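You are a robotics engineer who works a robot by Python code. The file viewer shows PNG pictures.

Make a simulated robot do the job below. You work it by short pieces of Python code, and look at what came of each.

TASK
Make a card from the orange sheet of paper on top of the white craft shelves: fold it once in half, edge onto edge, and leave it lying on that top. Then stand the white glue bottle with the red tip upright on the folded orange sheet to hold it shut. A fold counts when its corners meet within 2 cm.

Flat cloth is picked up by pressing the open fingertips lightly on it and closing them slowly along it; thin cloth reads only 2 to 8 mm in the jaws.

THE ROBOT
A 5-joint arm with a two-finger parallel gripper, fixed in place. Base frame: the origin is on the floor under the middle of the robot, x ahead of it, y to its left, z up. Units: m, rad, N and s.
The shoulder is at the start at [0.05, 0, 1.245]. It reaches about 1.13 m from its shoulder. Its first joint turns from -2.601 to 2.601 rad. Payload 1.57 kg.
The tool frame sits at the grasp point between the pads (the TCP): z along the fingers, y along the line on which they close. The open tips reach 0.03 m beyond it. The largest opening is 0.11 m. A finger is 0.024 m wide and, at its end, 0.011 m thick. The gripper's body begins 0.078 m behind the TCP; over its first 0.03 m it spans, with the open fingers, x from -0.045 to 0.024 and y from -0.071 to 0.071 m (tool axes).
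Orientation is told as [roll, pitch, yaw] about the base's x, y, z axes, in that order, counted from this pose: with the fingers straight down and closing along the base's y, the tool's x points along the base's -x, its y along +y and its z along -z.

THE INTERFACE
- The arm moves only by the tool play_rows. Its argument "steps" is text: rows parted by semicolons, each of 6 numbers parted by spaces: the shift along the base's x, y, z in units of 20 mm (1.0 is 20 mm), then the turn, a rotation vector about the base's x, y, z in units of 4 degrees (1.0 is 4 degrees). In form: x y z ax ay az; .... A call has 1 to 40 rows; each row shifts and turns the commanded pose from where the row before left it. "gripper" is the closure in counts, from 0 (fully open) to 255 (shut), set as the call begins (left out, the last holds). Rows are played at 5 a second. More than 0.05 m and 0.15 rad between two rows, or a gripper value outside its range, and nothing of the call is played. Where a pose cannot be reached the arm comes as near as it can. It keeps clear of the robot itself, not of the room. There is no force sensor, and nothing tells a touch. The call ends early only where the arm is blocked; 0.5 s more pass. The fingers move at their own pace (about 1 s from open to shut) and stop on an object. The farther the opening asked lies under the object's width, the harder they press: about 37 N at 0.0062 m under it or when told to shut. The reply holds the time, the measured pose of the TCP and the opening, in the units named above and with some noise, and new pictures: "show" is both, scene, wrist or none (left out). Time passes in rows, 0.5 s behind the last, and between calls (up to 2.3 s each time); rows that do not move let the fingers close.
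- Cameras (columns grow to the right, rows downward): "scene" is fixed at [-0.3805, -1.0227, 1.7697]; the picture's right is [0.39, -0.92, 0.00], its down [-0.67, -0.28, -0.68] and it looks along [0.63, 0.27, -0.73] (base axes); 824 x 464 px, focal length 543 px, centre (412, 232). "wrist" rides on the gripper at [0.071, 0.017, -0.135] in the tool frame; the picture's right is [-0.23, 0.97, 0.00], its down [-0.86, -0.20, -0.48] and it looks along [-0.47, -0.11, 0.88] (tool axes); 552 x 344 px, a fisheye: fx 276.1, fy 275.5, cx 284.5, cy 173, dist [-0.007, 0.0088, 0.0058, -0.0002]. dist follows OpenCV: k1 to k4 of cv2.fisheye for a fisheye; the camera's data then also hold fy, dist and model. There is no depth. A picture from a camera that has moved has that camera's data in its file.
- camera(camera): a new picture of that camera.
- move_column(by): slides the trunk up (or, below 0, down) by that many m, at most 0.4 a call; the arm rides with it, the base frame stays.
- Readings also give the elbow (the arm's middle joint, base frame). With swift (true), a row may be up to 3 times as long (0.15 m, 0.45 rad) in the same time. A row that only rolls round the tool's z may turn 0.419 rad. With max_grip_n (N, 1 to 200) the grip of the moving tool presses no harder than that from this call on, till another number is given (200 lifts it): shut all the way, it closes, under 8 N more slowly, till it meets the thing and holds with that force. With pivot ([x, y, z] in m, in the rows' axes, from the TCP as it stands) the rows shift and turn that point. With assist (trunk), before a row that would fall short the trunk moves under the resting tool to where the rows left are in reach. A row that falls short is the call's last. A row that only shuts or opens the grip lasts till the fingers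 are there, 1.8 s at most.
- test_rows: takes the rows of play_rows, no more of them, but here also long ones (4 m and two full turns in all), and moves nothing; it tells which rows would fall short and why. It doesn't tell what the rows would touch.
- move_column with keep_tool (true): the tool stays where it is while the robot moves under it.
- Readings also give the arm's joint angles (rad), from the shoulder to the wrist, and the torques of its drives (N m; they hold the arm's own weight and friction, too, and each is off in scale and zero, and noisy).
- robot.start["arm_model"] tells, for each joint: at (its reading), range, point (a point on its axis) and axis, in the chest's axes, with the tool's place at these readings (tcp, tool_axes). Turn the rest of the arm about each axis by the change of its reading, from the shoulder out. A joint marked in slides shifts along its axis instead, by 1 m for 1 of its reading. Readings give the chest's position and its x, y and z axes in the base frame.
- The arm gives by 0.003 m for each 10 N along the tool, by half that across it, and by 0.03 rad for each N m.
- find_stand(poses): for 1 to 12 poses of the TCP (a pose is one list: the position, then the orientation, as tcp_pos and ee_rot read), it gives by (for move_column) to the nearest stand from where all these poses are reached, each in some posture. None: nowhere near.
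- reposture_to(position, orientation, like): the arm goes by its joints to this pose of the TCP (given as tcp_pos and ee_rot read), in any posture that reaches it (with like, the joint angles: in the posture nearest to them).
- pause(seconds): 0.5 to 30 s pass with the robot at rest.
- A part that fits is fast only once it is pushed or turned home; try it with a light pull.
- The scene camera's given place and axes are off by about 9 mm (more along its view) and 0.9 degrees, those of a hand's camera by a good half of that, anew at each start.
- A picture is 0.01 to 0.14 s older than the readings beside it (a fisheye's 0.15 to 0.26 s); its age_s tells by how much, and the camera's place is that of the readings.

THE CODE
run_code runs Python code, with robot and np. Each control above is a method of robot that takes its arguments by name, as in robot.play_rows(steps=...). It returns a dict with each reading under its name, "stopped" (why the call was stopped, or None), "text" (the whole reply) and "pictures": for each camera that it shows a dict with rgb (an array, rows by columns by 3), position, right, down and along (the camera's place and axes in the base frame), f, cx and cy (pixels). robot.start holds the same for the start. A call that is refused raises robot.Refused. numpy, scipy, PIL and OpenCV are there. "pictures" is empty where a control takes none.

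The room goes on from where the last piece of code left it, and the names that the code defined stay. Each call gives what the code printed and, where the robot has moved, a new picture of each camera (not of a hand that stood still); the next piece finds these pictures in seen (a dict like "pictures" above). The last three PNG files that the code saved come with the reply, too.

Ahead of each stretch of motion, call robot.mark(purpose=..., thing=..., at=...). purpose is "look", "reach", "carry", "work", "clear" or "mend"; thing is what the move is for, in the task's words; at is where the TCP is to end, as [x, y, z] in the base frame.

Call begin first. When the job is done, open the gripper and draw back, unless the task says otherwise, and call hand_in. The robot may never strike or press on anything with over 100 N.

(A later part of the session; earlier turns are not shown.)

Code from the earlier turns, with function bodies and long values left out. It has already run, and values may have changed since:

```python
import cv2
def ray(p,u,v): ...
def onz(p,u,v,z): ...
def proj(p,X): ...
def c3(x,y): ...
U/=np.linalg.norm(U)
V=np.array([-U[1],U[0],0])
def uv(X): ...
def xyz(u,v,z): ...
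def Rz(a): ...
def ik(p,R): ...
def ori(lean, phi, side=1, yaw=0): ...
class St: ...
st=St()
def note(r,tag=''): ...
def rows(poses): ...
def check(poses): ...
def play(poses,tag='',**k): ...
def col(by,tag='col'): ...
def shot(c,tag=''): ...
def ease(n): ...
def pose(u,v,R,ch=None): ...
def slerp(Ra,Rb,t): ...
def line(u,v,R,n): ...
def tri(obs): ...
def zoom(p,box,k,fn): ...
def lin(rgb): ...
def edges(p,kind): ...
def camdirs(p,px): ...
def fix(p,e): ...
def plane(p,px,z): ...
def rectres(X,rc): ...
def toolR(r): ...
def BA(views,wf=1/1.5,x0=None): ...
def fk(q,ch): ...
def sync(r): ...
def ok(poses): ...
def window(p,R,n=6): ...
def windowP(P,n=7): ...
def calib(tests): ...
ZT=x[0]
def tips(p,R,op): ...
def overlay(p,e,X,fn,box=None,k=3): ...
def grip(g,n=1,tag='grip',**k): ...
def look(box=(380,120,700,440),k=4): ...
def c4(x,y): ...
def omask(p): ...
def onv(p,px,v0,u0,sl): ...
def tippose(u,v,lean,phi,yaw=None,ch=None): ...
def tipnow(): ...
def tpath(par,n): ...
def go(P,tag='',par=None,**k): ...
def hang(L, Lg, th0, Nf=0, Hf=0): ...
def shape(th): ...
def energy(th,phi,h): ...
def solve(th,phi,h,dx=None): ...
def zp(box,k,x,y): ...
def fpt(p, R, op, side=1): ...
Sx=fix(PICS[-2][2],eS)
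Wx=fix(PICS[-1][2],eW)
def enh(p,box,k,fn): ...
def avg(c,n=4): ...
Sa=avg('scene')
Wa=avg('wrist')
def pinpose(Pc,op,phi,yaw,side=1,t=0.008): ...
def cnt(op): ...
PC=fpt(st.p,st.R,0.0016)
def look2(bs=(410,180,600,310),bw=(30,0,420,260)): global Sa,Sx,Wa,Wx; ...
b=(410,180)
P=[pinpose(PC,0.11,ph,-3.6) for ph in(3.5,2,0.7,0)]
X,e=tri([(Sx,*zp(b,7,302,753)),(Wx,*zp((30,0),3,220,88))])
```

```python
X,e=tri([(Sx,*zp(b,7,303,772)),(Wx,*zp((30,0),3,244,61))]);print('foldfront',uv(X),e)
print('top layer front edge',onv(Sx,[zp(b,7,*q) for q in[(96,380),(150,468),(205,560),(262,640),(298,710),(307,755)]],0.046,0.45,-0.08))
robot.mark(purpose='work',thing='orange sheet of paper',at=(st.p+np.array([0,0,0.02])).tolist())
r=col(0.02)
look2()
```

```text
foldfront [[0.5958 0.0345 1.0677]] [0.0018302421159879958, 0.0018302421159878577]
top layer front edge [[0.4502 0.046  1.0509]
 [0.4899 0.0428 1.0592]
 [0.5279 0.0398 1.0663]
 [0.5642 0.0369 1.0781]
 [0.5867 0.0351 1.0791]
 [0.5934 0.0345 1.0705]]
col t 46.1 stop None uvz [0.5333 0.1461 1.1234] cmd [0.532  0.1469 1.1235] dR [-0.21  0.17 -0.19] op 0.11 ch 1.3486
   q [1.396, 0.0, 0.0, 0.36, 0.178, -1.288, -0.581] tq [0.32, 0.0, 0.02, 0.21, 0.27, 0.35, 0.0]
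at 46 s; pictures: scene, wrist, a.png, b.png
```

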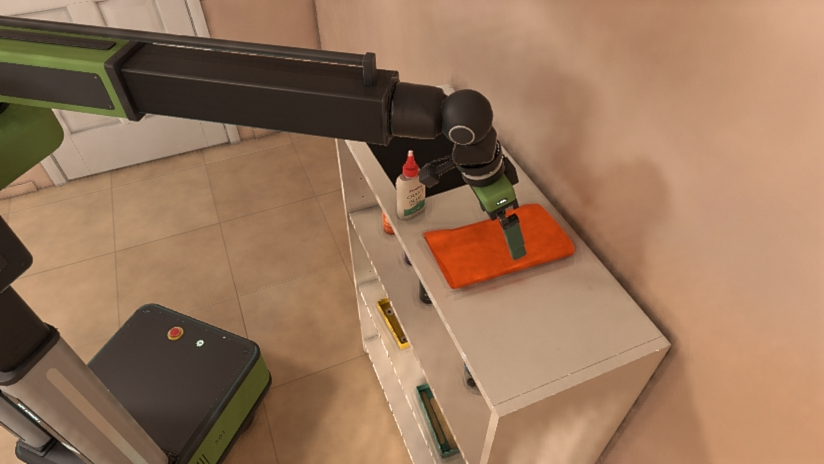

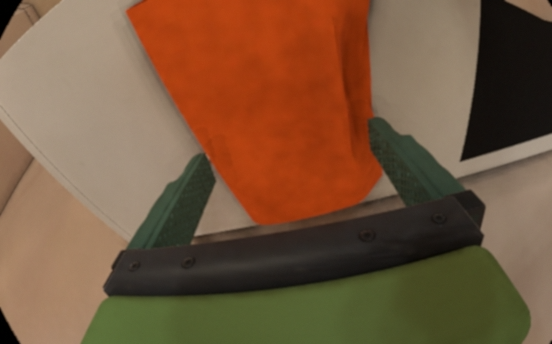

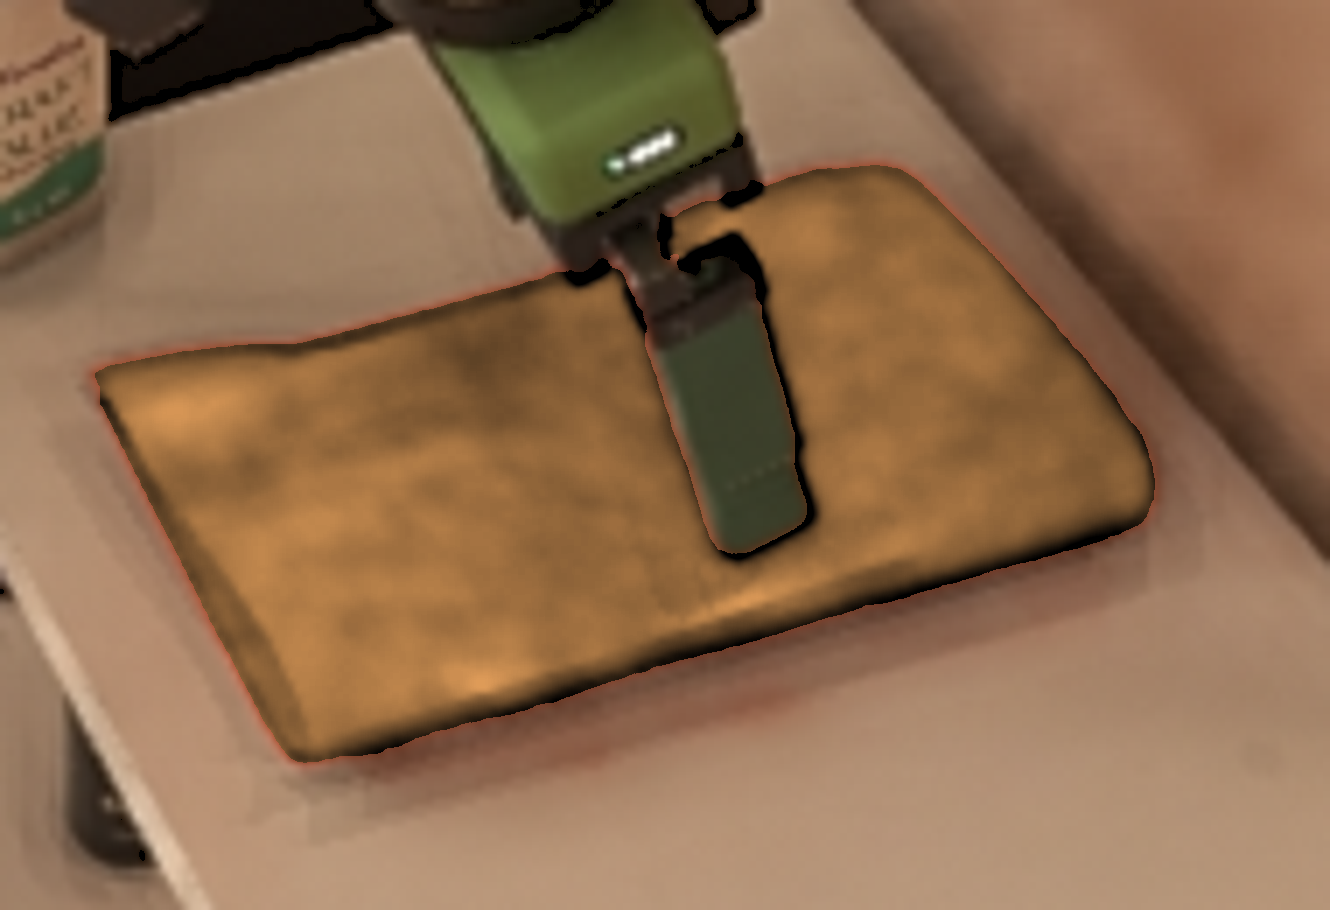

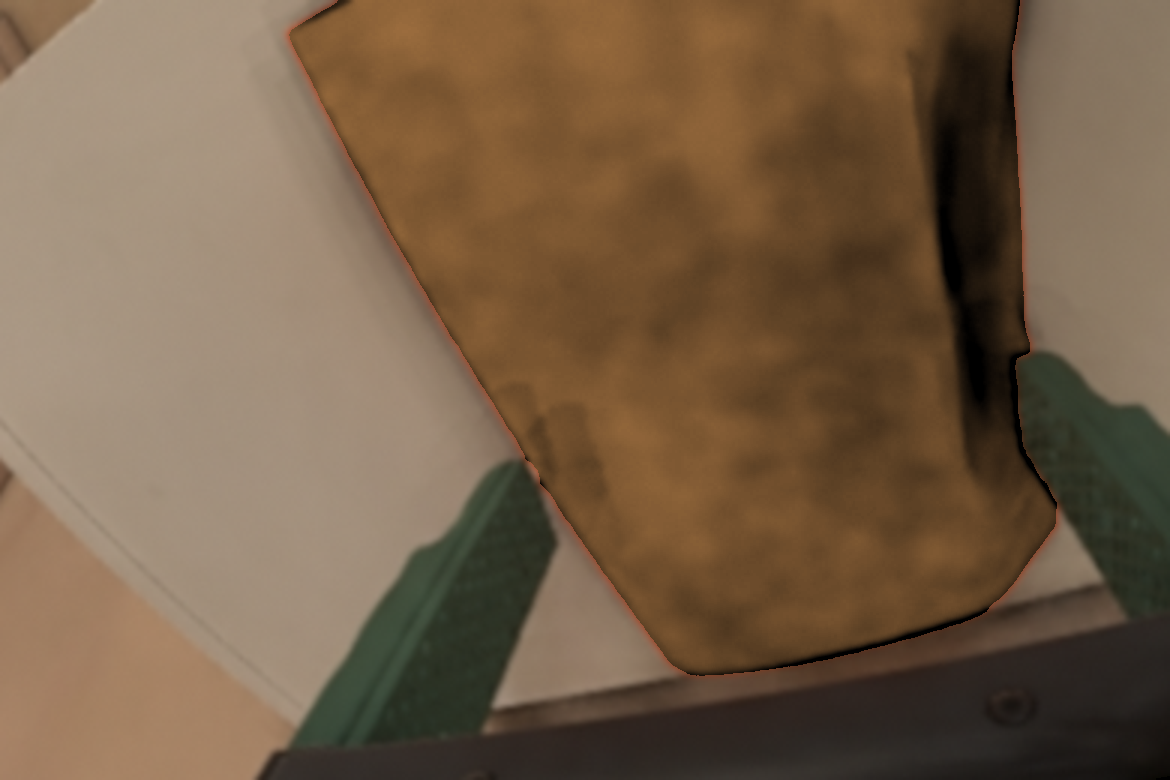

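```python
bw=(30,0)
for nm,a,w in [('B',(815,170),(1056,520)),('crest',(898,168),(990,609)),('foldback',(1152,480),(690,672)),('foldfront',(300,762),(288,35))]:
    X,e=tri([(Sx,*zp(b,7,*a)),(Wx,*zp(bw,3,*w))]);print(nm,uv(X),np.round(e,4))
print('edge',uv(plane(Wx,[zp(bw,3,1013,70),zp(bw,3,1022,200),zp(bw,3,1025,330),zp(bw,3,1056,520)],ZT)[0]))
print('A',uv(plane(Sx,[zp(b,7,96,373)],ZT)[0]))
C_=xyz(0.4690,0.2700,ZT);print('C px scene',(proj(Sx,C_)[0]-b+.5)*7,'wrist',(proj(Wx,C_)[0]-bw+.5)*3)
zoom(Wa,(280,100,420,240),8,'a.png');zoom(Sa,(490,185,590,275),10,'b.png')
```

```text
B [[0.4564 0.2578 1.0512]] [0.0011 0.0011]
crest [[0.4875 0.259  1.0793]] [0.0013 0.0013]
foldback [[0.5951 0.2681 1.068 ]] [0.0045 0.0045]
foldfront [[0.5947 0.0347 1.0701]] [0.0023 0.0023]
edge [[0.4567 0.101  1.0503]
 [0.4589 0.1355 1.0503]
 [0.4619 0.1759 1.0503]
 [0.4554 0.2604 1.0503]]
A [[0.4475 0.0472 1.0503]]
C px scene [879.6449 186.1624] wrist [1020.6758  546.7817]
at 46 s; pictures: a.png, b.png
```

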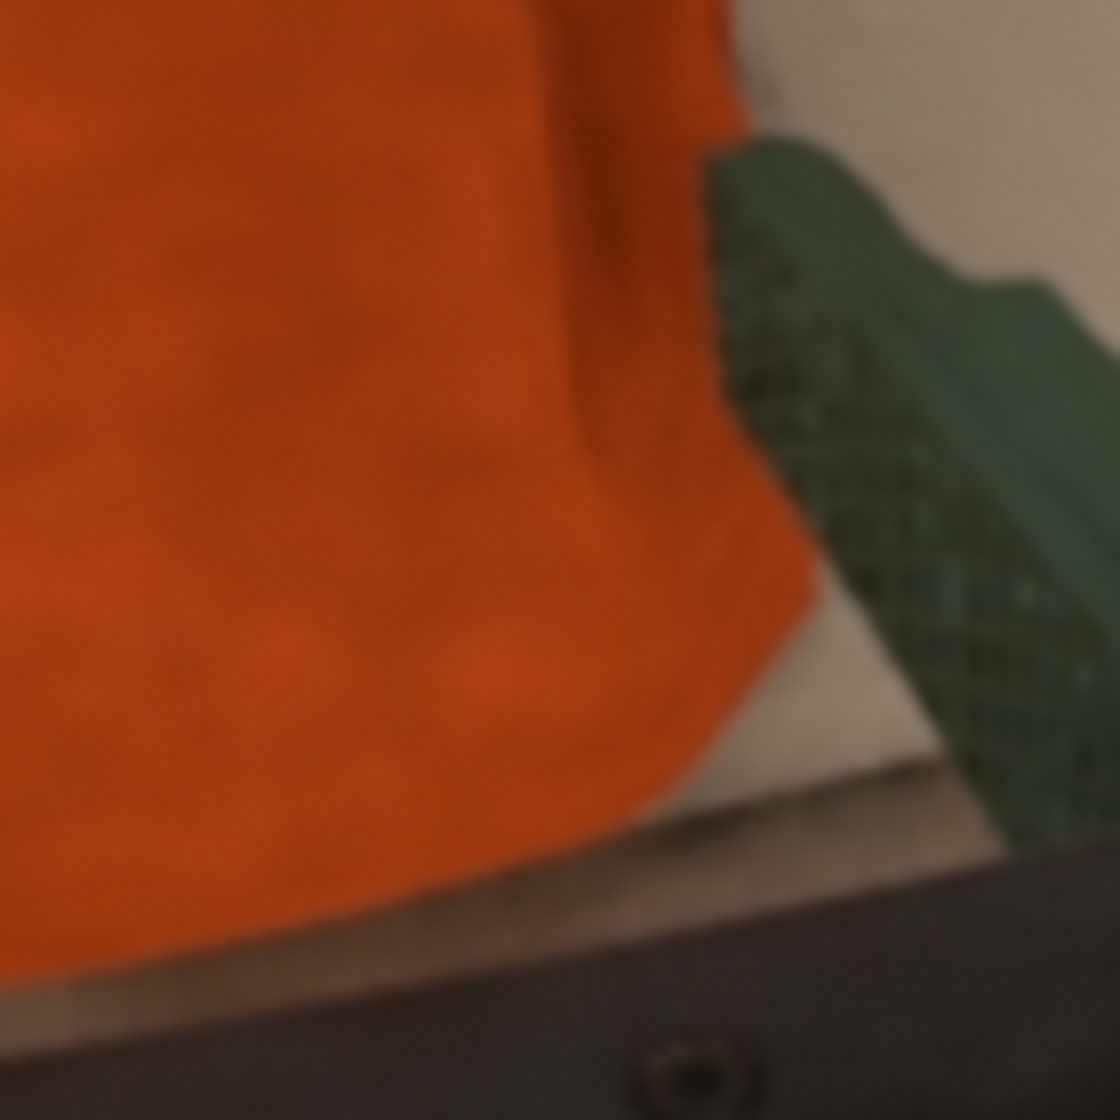

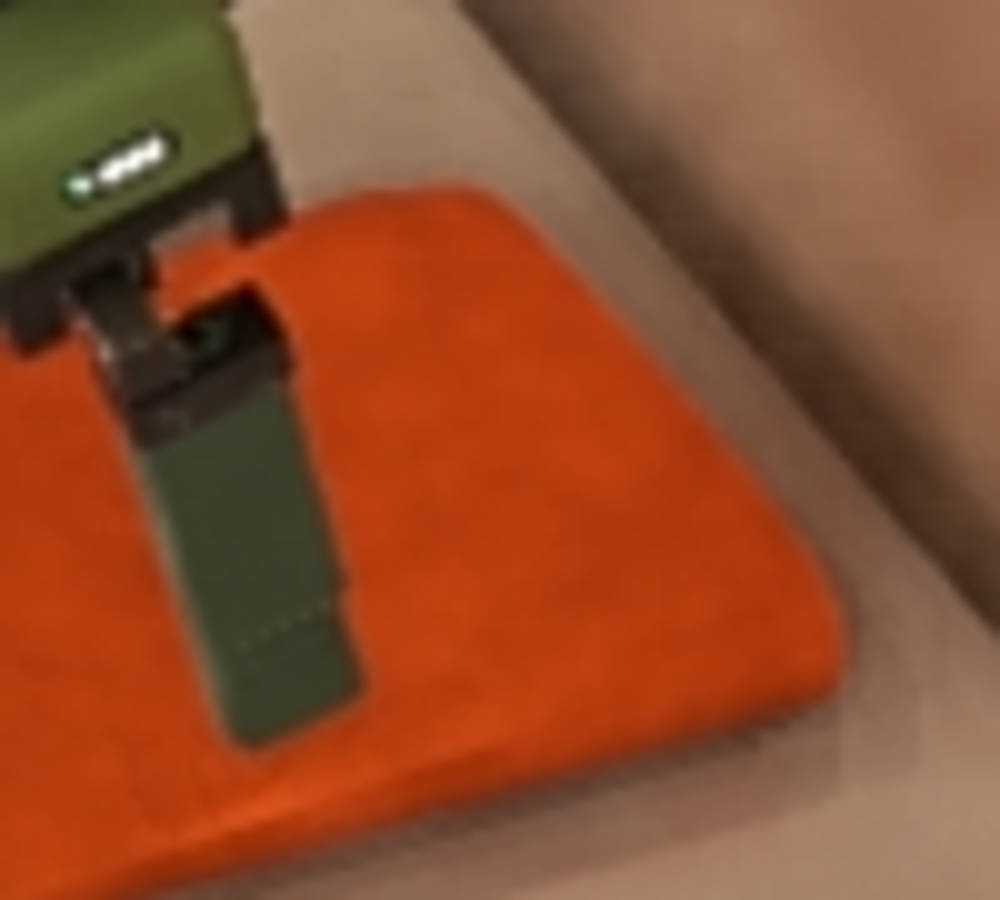

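```python
from skimage import measure
```

```text
Traceback (most recent call last):
  File "code40", line 2, in <module>
    from skimage import measure
ModuleNotFoundError: No module named 'skimage'
at 46 s; pictures: none, as the robot has not moved
```

```python
def outline(p,k=6):
    a=cv2.resize(p['rgb'],None,fx=k,fy=k,interpolation=cv2.INTER_CUBIC).astype(float)
    m=((a[...,2]<68*np.clip(a[...,0]/185,0.5,1.2))&(a[...,0]>90)&(a[...,1]<0.66*a[...,0])&(a[...,1]>0.2*a[...,0])).astype(np.uint8)
    cs,_=cv2.findContours(m,cv2.RETR_EXTERNAL,cv2.CHAIN_APPROX_NONE);c=max(cs,key=len)[:,0]
    return (c+.5)/k-.5
def wdirs(p,px): return camdirs(p,px)@np.stack([p['right'],p['down'],p['along']])
def curve(pa,ca,pb,cb):
    da=wdirs(pa,ca);db=wdirs(pb,cb);base=pb['position']-pa['position'];out=[]
    for d,pxa in zip(da,ca):
        n=np.cross(base,d);s_=db@n;ii=np.where(s_[:-1]*s_[1:]<0)[0]
        for i in ii[:1]: out.append([*pxa,*uv(tri([(pa,*pxa),(pb,*cb[i])])[0])[0]])
    return np.array(out)
cS=outline(Sx);cW=outline(Wx)
selS=cS[(cS[:,0]>519)&(cS[:,1]<256)&(cS[:,1]<256-(575-cS[:,0])*0.75)];selS=selS[np.argsort(selS[:,0]+0.5*selS[:,1])]
selW=cW[(cW[:,1]>172)&(cW[:,0]>250)&(cW[:,1]>200-(cW[:,0]-340))&(cW[:,1]>215-(cW[:,0]-250))];selW=selW[np.argsort(-selW[:,0])][::40]
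print(curve(Wx,selW,Sx,selS))
# fold nose as a 14 mm cylinder, from each camera
for nm,p,pts in[('w',Wx,[zp(bw,3,*q) for q in[(290,40),(400,255),(520,455),(600,570),(670,660)]]),('s',Sx,[zp(b,7,*q) for q in[(340,757),(560,697),(750,640),(950,582),(1125,530)]])]:
    d=wdirs(p,pts);o=uv(p['position'])[0];dd=np.stack([d@U,d@V,d[:,2]],1)
    for e in dd:
        n=np.array([-e[2],e[0]]);n/=np.linalg.norm(n);uc=o[0]-(0.014+n[1]*(1.064-o[2]))/n[0];t=(1.064-o[2])/e[2];print(nm,round(uc+0.014,4),round(o[1]+t*e[1],3))
```

```text
[[381.4167 172.0833   0.4547   0.2628   1.0471]
 [378.5833 178.5833   0.4583   0.2715   1.0478]
 [373.5833 185.25     0.4662   0.2707   1.0555]
 [351.25   206.5833   0.4967   0.2437   1.0928]
 [344.5833 208.25     0.5034   0.2272   1.1038]
 [337.9167 210.4167   0.5091   0.2135   1.1133]
 [331.25   212.4167   0.5142   0.2043   1.1197]]
w 0.5971 0.038
w 0.5999 0.095
w 0.6015 0.162
w 0.601 0.215
w 0.599 0.271
s 0.5899 0.044
s 0.5949 0.099
s 0.5978 0.149
s 0.6016 0.202
s 0.6046 0.251
at 46 s; pictures: none, as the robot has not moved
```

```python
def hop(keys,n):
    # keys: (u,v,lean,phi,yaw) of the point between the fingertips, joined by a smooth curve
    from scipy.interpolate import PchipInterpolator
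    K=np.array([st.par,*keys],float);f=PchipInterpolator(np.linspace(0,1,len(K)),K);return [tippose(*f(t)) for t in ease(n)]
st.par=np.array([*tipnow()[:2],st.lean,0,-3.6]);print(st.par,st.ch)
par=(0.533,0.075,2,0,-3.6)
P=hop([(0.533,0.10,16,0,-3.6),par],7);check(P);print([round(fpt(*q,0.11,-1)[2],3) for q in P])
dz=1.0495-fpt(*P[-1],0.11,-1)[2]
robot.mark(purpose='work',thing='orange sheet of paper',at=(P[-1][0]+np.array([0,0,dz])).tolist())
r=go(P,'hop',par);r=col(dz)
look2()
```

```text
[ 0.5326  0.1566 19.0348  0.     -3.6   ] 1.3484596382561596
q min [ 1.4006  0.3257  0.0187 -1.5413 -0.6071  1.3485] max [ 1.4272  0.3593  0.1818 -1.292  -0.5663  1.3485]
every row is in reach
[np.float64(1.091), np.float64(1.091), np.float64(1.089), np.float64(1.086), np.float64(1.082), np.float64(1.08), np.float64(1.08)]
hop t 47.9 stop None uvz [0.5337 0.0741 1.1109] cmd [0.5329 0.074  1.1106] dR [-0.01 -0.17 -0.33] op 0.11 ch 1.3485
   q [1.403, 0.0, 0.0, 0.36, 0.021, -1.538, -0.562] tq [-0.36, -0.02, -0.01, -0.14, -0.04, -0.02, 0.04]
col t 48.9 stop None uvz [0.5318 0.0737 1.0815] cmd [0.5329 0.074  1.0799] dR [-0.13 -0.12 -0.33] op 0.11 ch 1.3168
   q [1.403, 0.0, 0.0, 0.36, 0.021, -1.539, -0.562] tq [0.04, 0.01, 0.01, -1.56, -0.22, -0.59, 0.0]
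at 49 s; pictures: scene, wrist, a.png, b.png
```

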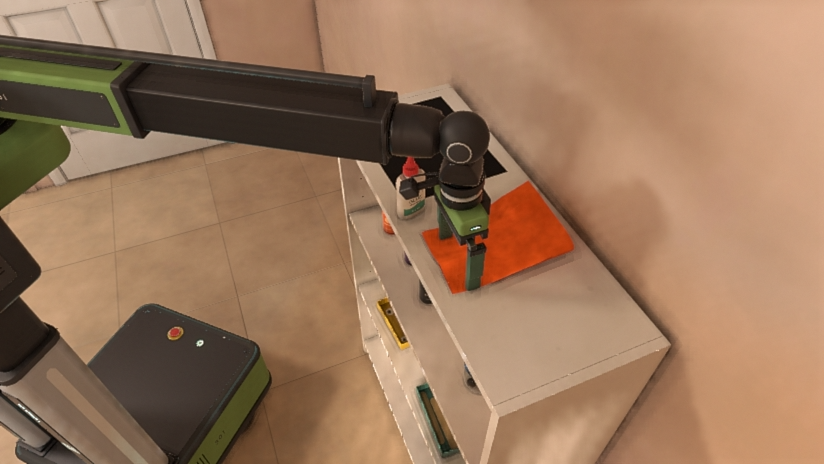

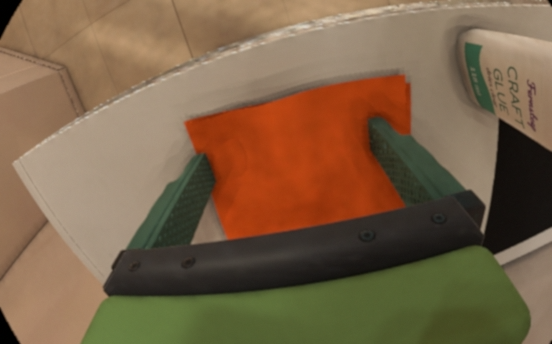

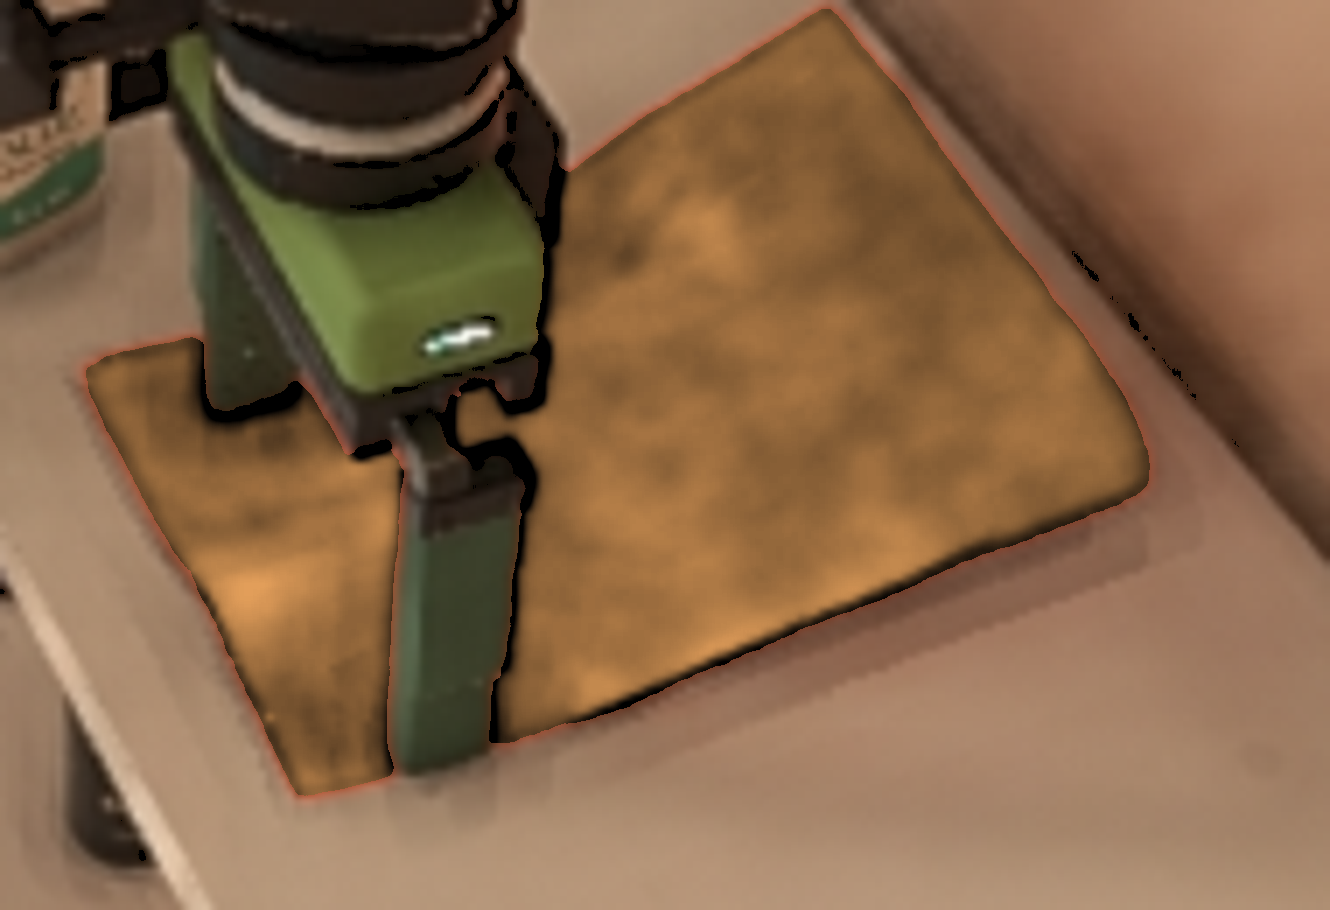

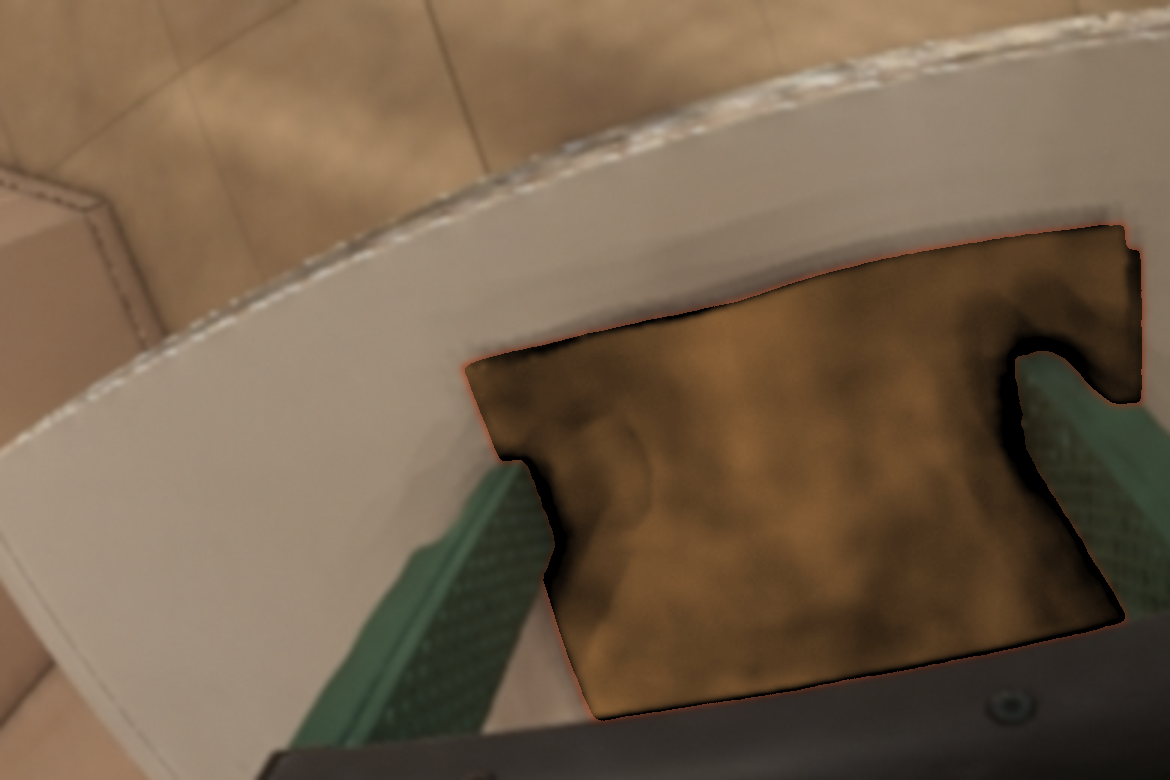

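```python
print('A,D,fold',uv(plane(Wx,[zp(bw,3,1125,226),zp(bw,3,1141,252),zp(bw,3,466,368),zp(bw,3,547,578)],ZT+0.002)[0]))
robot.mark(purpose='work',thing='orange sheet of paper',at=(st.p+np.array([0,0,0.035])).tolist())
r=col(0.035)
look2((410,165,600,300))
```

```text
A,D,fold [[0.4479 0.0428 1.0523]
 [0.445  0.0492 1.0523]
 [0.5909 0.0338 1.0523]
 [0.5957 0.0898 1.0523]]
col t 50.4 stop None uvz [0.5325 0.0746 1.1153] cmd [0.5329 0.074  1.1149] dR [-0.05 -0.12 -0.27] op 0.11 ch 1.3535
   q [1.403, 0.0, 0.0, 0.36, 0.021, -1.539, -0.564] tq [0.2, -0.01, 0.02, -0.07, 0.03, 0.05, 0.0]
at 51 s; pictures: scene, wrist, a.png, b.png
```

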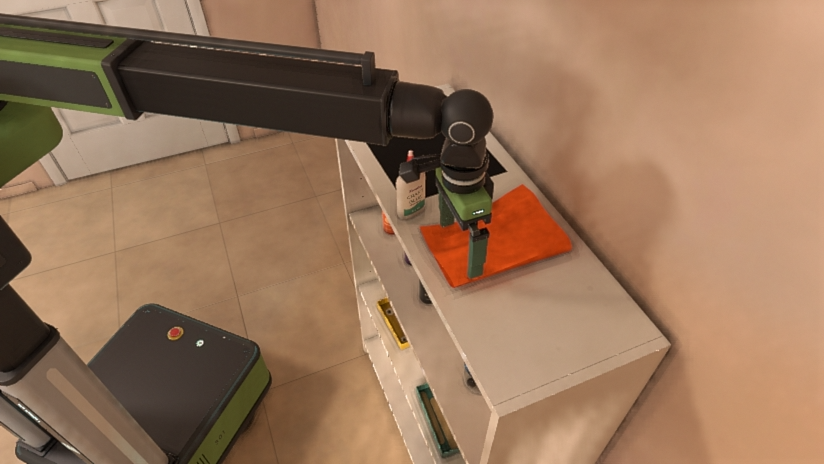

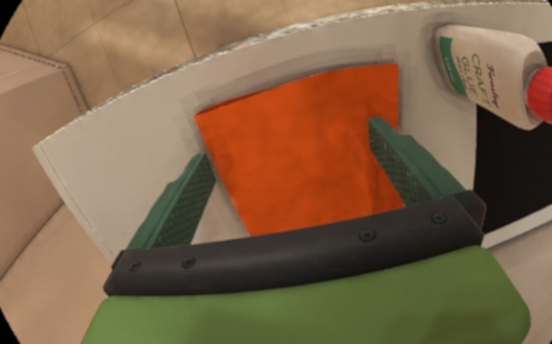

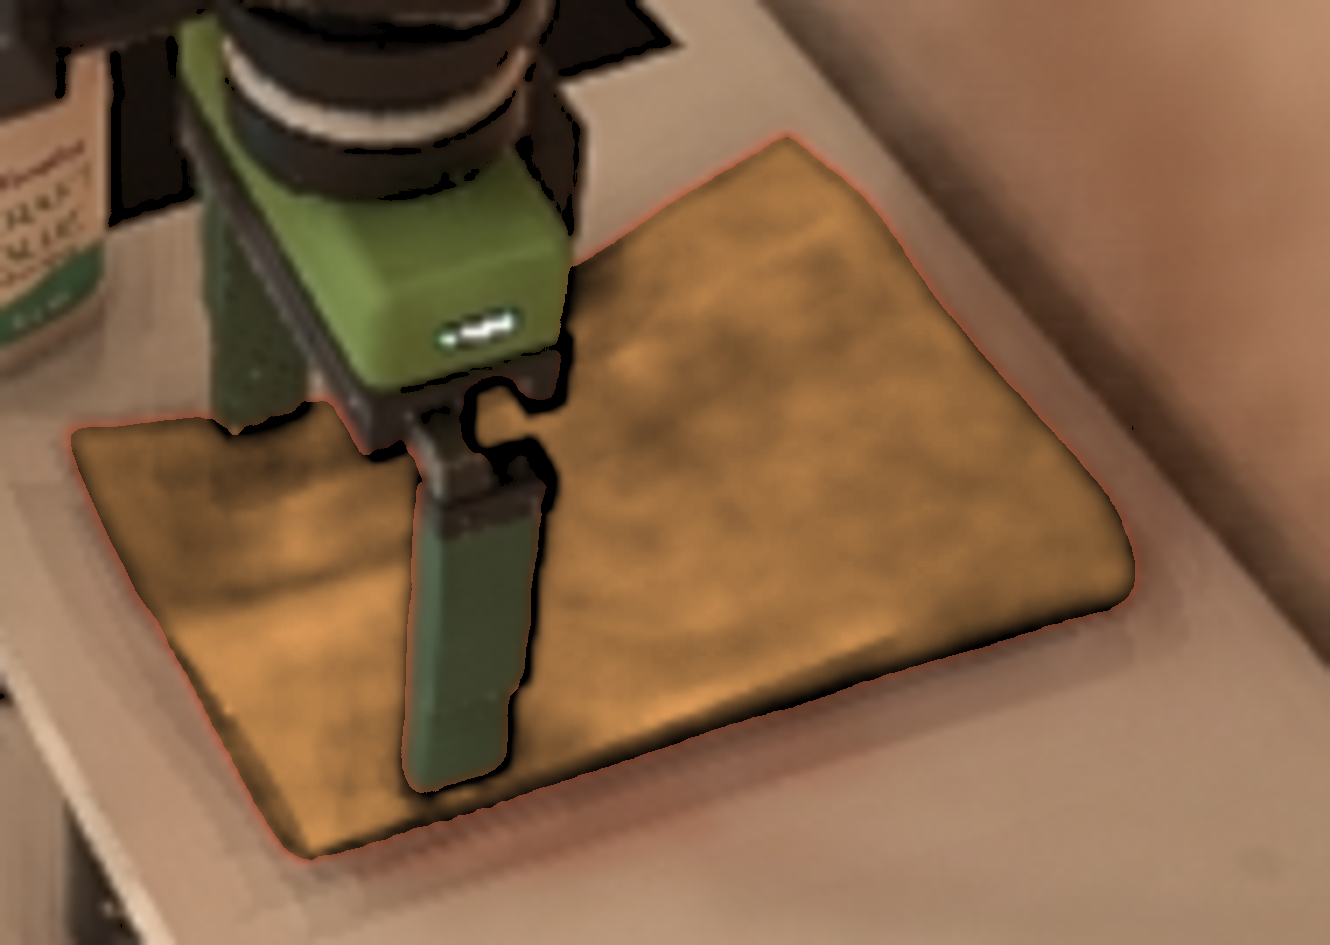

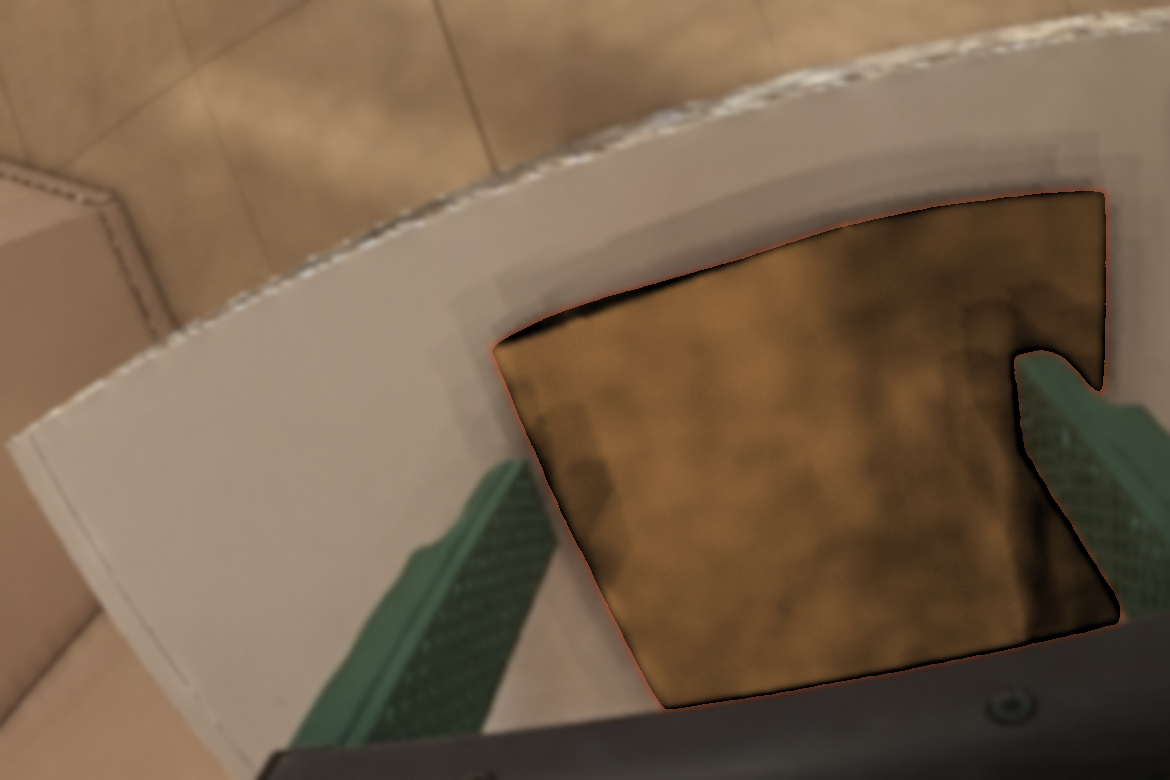

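```python
b=(410,165)
for nm,a,w in [('A',(70,430),(1104,192)),('foldfront',(308,857),(494,347))]:
    X,e=tri([(Sx,*zp(b,7,*a)),(Wx,*zp(bw,3,*w))]);print(nm,uv(X),np.round(e,4))
for v in(0.25,0.26,0.27): print('back edge v',v,onv(Sx,[zp(b,7,*q) for q in[(787,133),(870,200),(960,320),(1110,495),(1135,580)]],v,0.46,-0.06))
print('crease',onv(Sx,[zp(b,7,895,637)],0.19,0.46,0))
zoom(Sa,(410,170,600,305),7,'a.png');zoom(Wa,(170,40,450,250),4,'b.png')
```

```text
A [[0.445  0.0409 1.0686]] [0. 0.]
foldfront [[0.5909 0.0368 1.0677]] [0.0006 0.0006]
back edge v 0.25 [[0.4413 0.2511 1.0914]
 [0.4828 0.2486 1.1034]
 [0.529  0.2459 1.103 ]
 [0.5977 0.2417 1.1087]
 [0.614  0.2408 1.0957]]
back edge v 0.26 [[0.4276 0.2619 1.0764]
 [0.47   0.2594 1.0885]
 [0.5173 0.2566 1.0882]
 [0.5875 0.2524 1.094 ]
 [0.6041 0.2514 1.0807]]
back edge v 0.27 [[0.4139 0.2728 1.0613]
 [0.4573 0.2702 1.0737]
 [0.5056 0.2673 1.0733]
 [0.5773 0.263  1.0793]
 [0.5943 0.2619 1.0657]]
crease [[0.5949 0.19   1.0782]]
at 51 s; pictures: a.png, b.png
```

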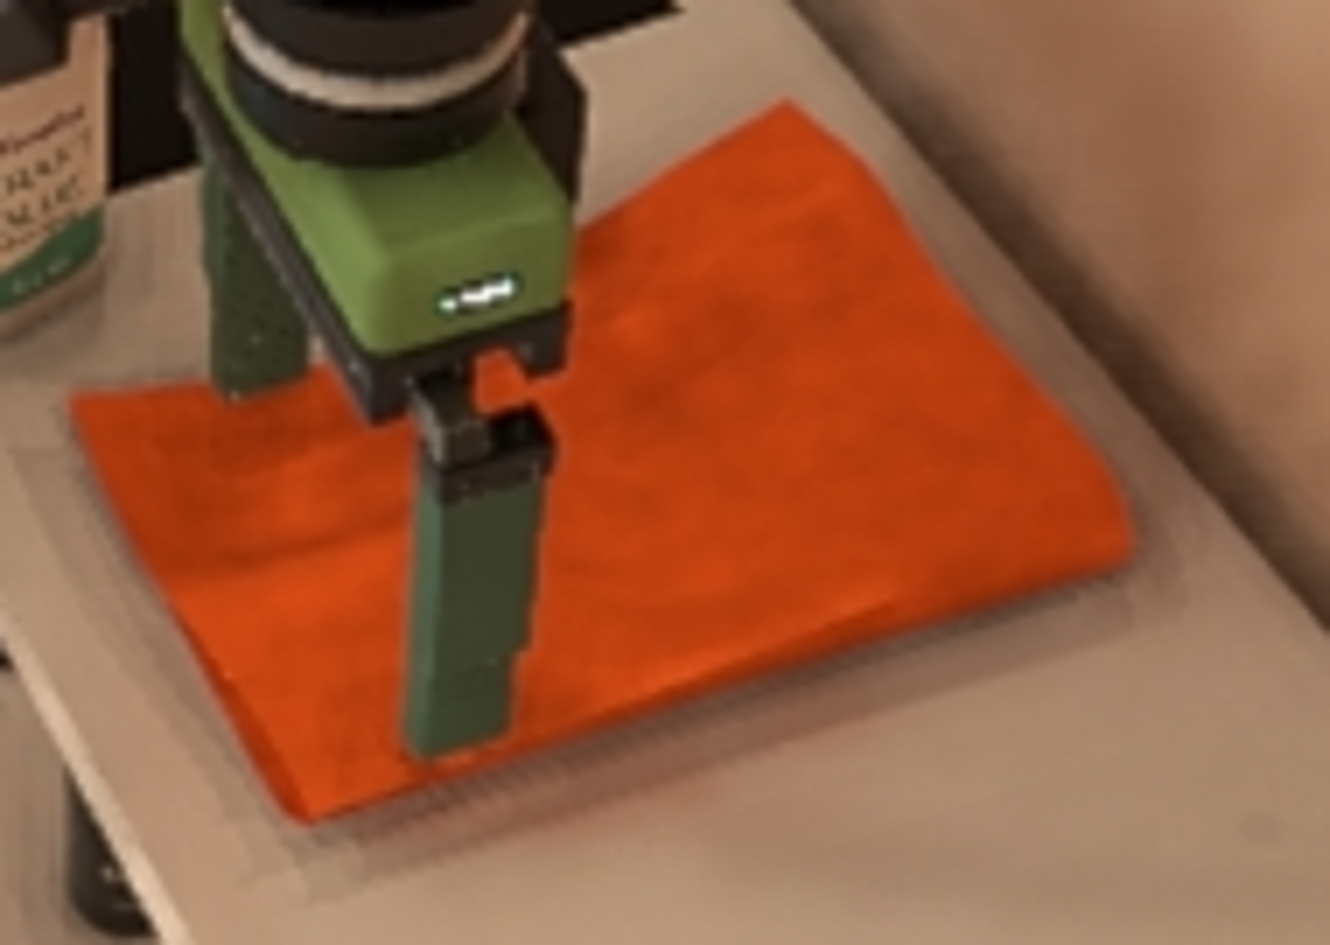

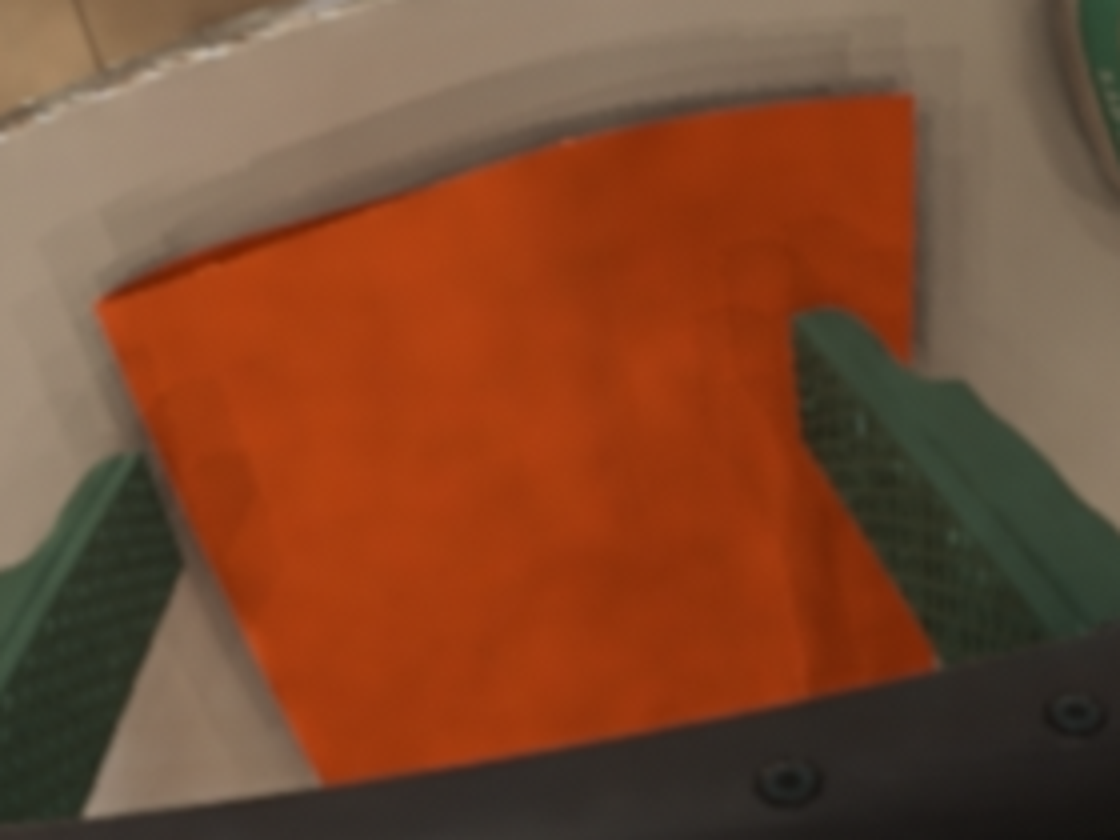

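```python
par=(0.535,0.215,33,0,-3.6)
P=hop([(0.533,0.125,21,0,-3.6),par],9);check(P);print([round(fpt(*q,0.11,-1)[2],3) for q in P])
robot.mark(purpose='work',thing='orange sheet of paper',at=(P[-1][0]-np.array([0,0,0.07])).tolist())
r=go(P,'hop',par)
look2((410,165,600,300),(60,0,450,260))
```

```text
q min [ 1.3948  0.3274  0.0315 -1.5216 -0.6396  1.3528] max [ 1.4235  0.3584  0.331  -1.0904 -0.5694  1.3528]
every row is in reach
[np.float64(1.085), np.float64(1.085), np.float64(1.088), np.float64(1.095), np.float64(1.102), np.float64(1.11), np.float64(1.116), np.float64(1.12), np.float64(1.121)]
hop t 52.8 stop None uvz [0.5351 0.1989 1.1543] cmd [0.534  0.1987 1.1532] dR [ 0.03 -0.04 -0.13] op 0.11 ch 1.3529
   q [1.395, 0.0, 0.0, 0.36, 0.33, -1.089, -0.637] tq [-0.41, -0.02, 0.0, -0.2, 0.49, 0.61, -0.04]
at 53 s; pictures: scene, wrist, a.png, b.png
```

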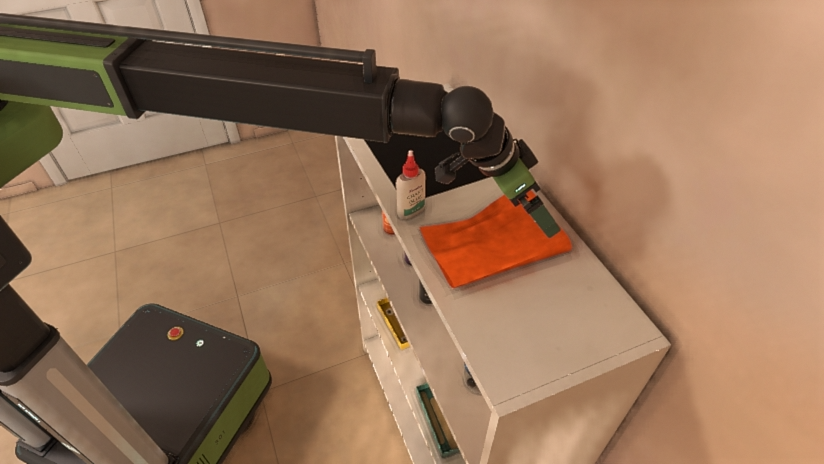

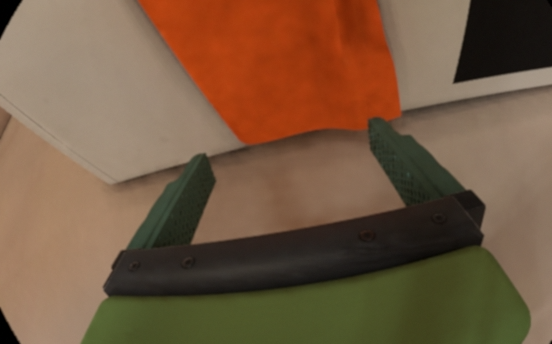

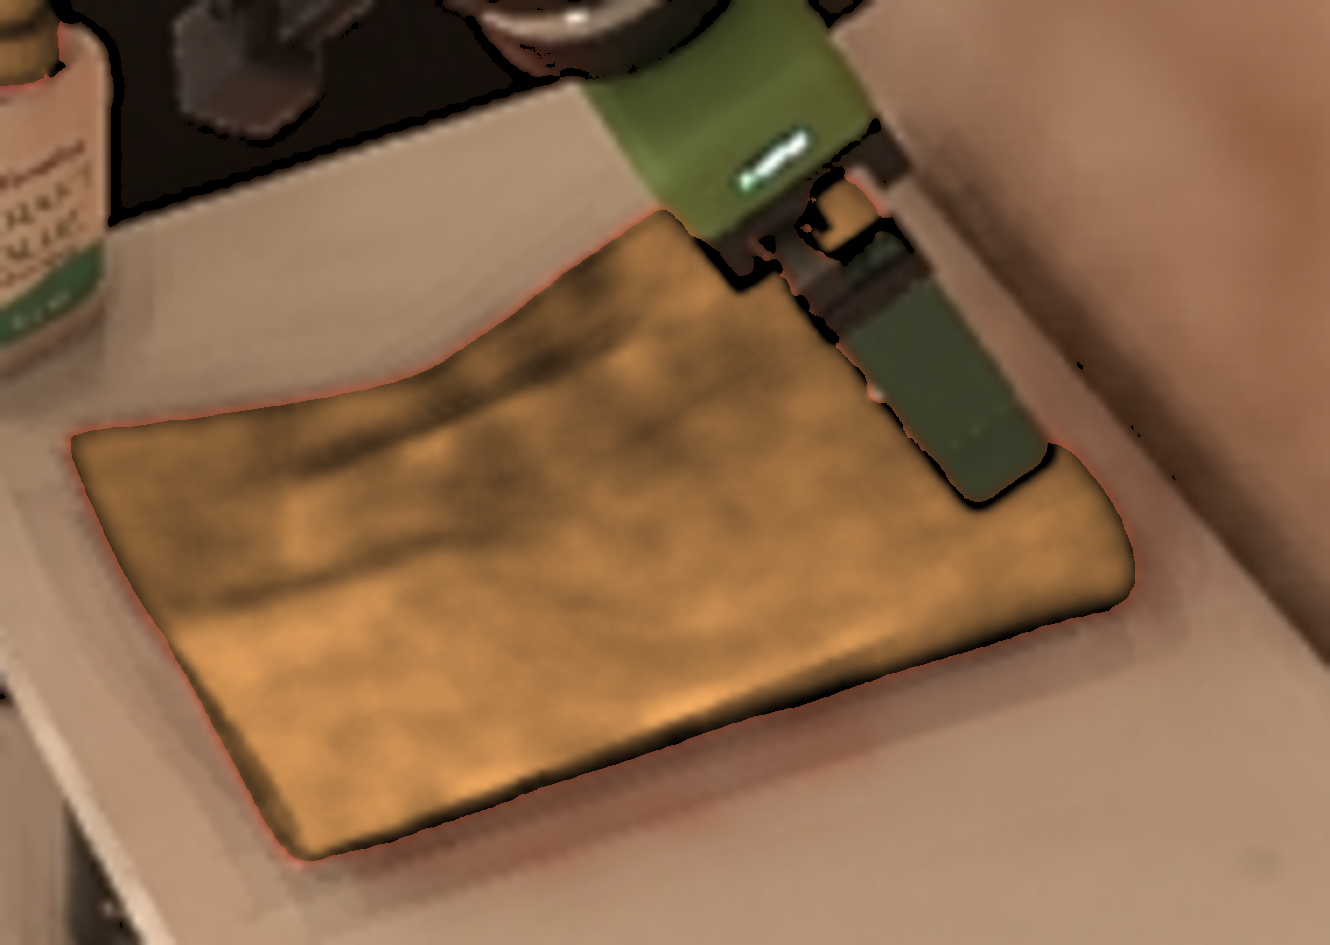

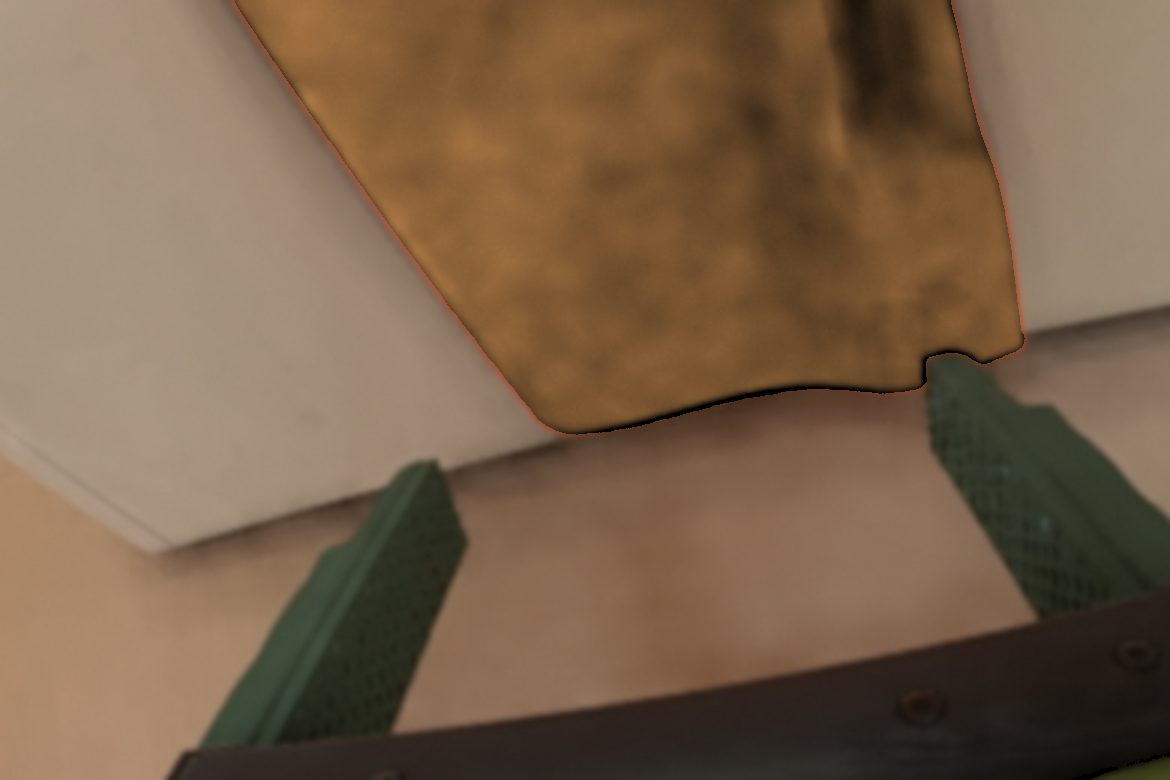

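```python
bw=(60,0)
for nm,a,w in [('B',(787,133),(1025,343)),('crest',(868,197),(895,392)),('dip',(960,320),(790,389)),('top',(1100,483),(590,433))]:
    X,e=tri([(Sx,*zp(b,7,*a)),(Wx,*zp(bw,3,*w))]);print(nm,uv(X),np.round(e,4))
cS=np.array([zp(b,7,*q) for q in[(250,410),(380,385),(430,368),(500,322),(580,262),(660,210),(787,133)]])
cS=np.concatenate([np.linspace(a,c,20) for a,c in zip(cS[:-1],cS[1:])])
print(curve(Wx,np.array([zp(bw,3,*q) for q in[(953,5),(970,80),(990,160),(1008,230),(1020,310)]]),Sx,cS))
print(uv(Wx['position']))
zoom(Wa,(120,0,440,170),4,'a.png')
```

```text
B [[0.44   0.252  1.0917]] [0.0013 0.0013]
crest [[0.4804 0.2498 1.1016]] [0.0003 0.0003]
dip [[0.5087 0.2646 1.0794]] [0.0017 0.0017]
top [[0.5712 0.265  1.0778]] [0.0008 0.0008]
[[377.3333   1.3333   0.4493   0.1604   1.0616]
 [383.      26.3333   0.4491   0.1765   1.0704]
 [389.6667  53.       0.4469   0.1959   1.0775]
 [395.6667  76.3333   0.443    0.2171   1.0813]
 [399.6667 103.       0.4392   0.245    1.0864]]
[[0.5095 0.0651 1.2285]]
at 53 s; pictures: a.png
```

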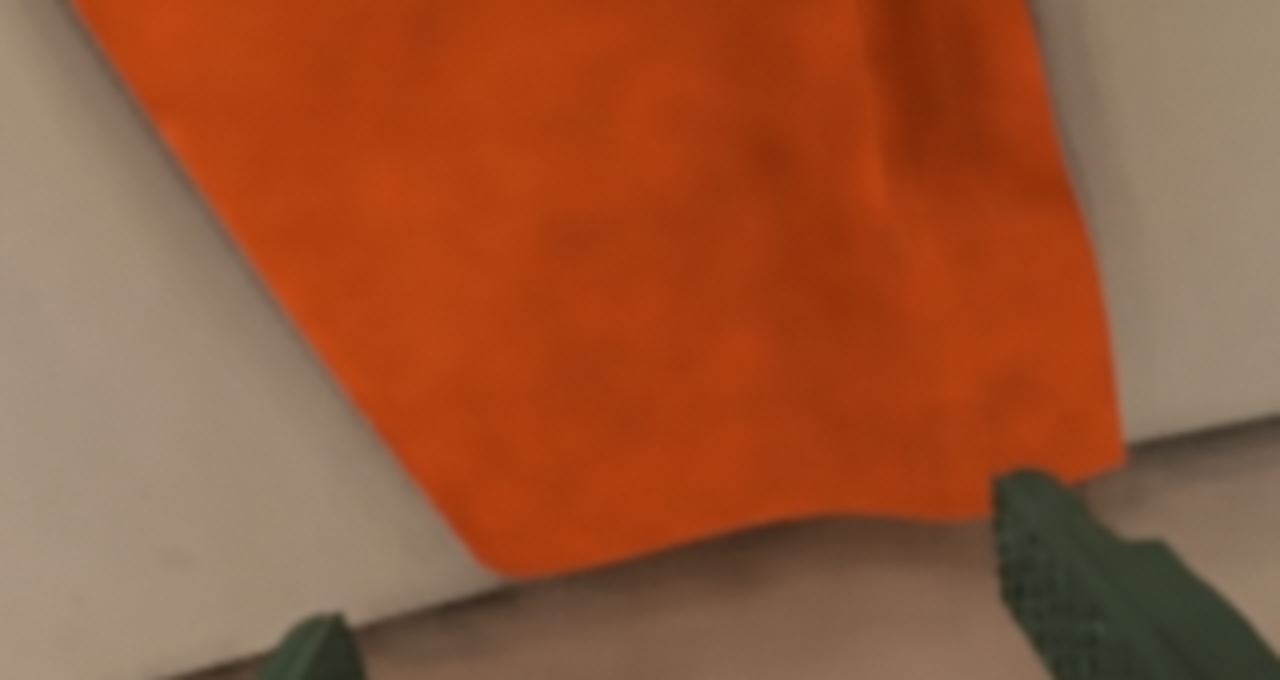

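```python
par=(0.522,0.222,43,0,-3.6);P=tpath(par,4);check(P)
dz=1.0705-fpt(*P[-1],0.11,-1)[2]
robot.mark(purpose='work',thing='orange sheet of paper',at=(P[-1][0]+np.array([0,0,dz])).tolist())
r=go(P,'hop',par);r=col(dz);print(st.ch,uv(fpt(st.p,st.R,0.11,-1)))
look2((410,165,600,300),(60,0,450,260))
```

```text
q min [ 1.3958  0.3253  0.3489 -1.0703 -0.7123  1.3528] max [ 1.4005  0.3533  0.462  -0.9562 -0.6486  1.3528]
every row is in reach
hop t 54.2 stop None uvz [0.5207 0.202  1.1786] cmd [0.5207 0.2016 1.1787] dR [ 0.02 -0.15 -0.15] op 0.11 ch 1.3525
   q [1.4, 0.0, 0.0, 0.326, 0.464, -0.956, -0.71] tq [0.43, -0.02, -0.01, 0.45, 0.56, 0.58, -0.04]
col t 55.6 stop None uvz [0.5214 0.2023 1.1004] cmd [0.5207 0.2016 1.1006] dR [ 0.23 -0.13 -0.04] op 0.11 ch 1.2745
   q [1.4, 0.0, 0.0, 0.326, 0.463, -0.956, -0.71] tq [0.39, 0.02, 0.03, -0.23, 0.58, 0.68, -0.03]
1.2746867723546875 [[0.5763 0.2098 1.0705]]
at 56 s; pictures: scene, wrist, a.png, b.png
```

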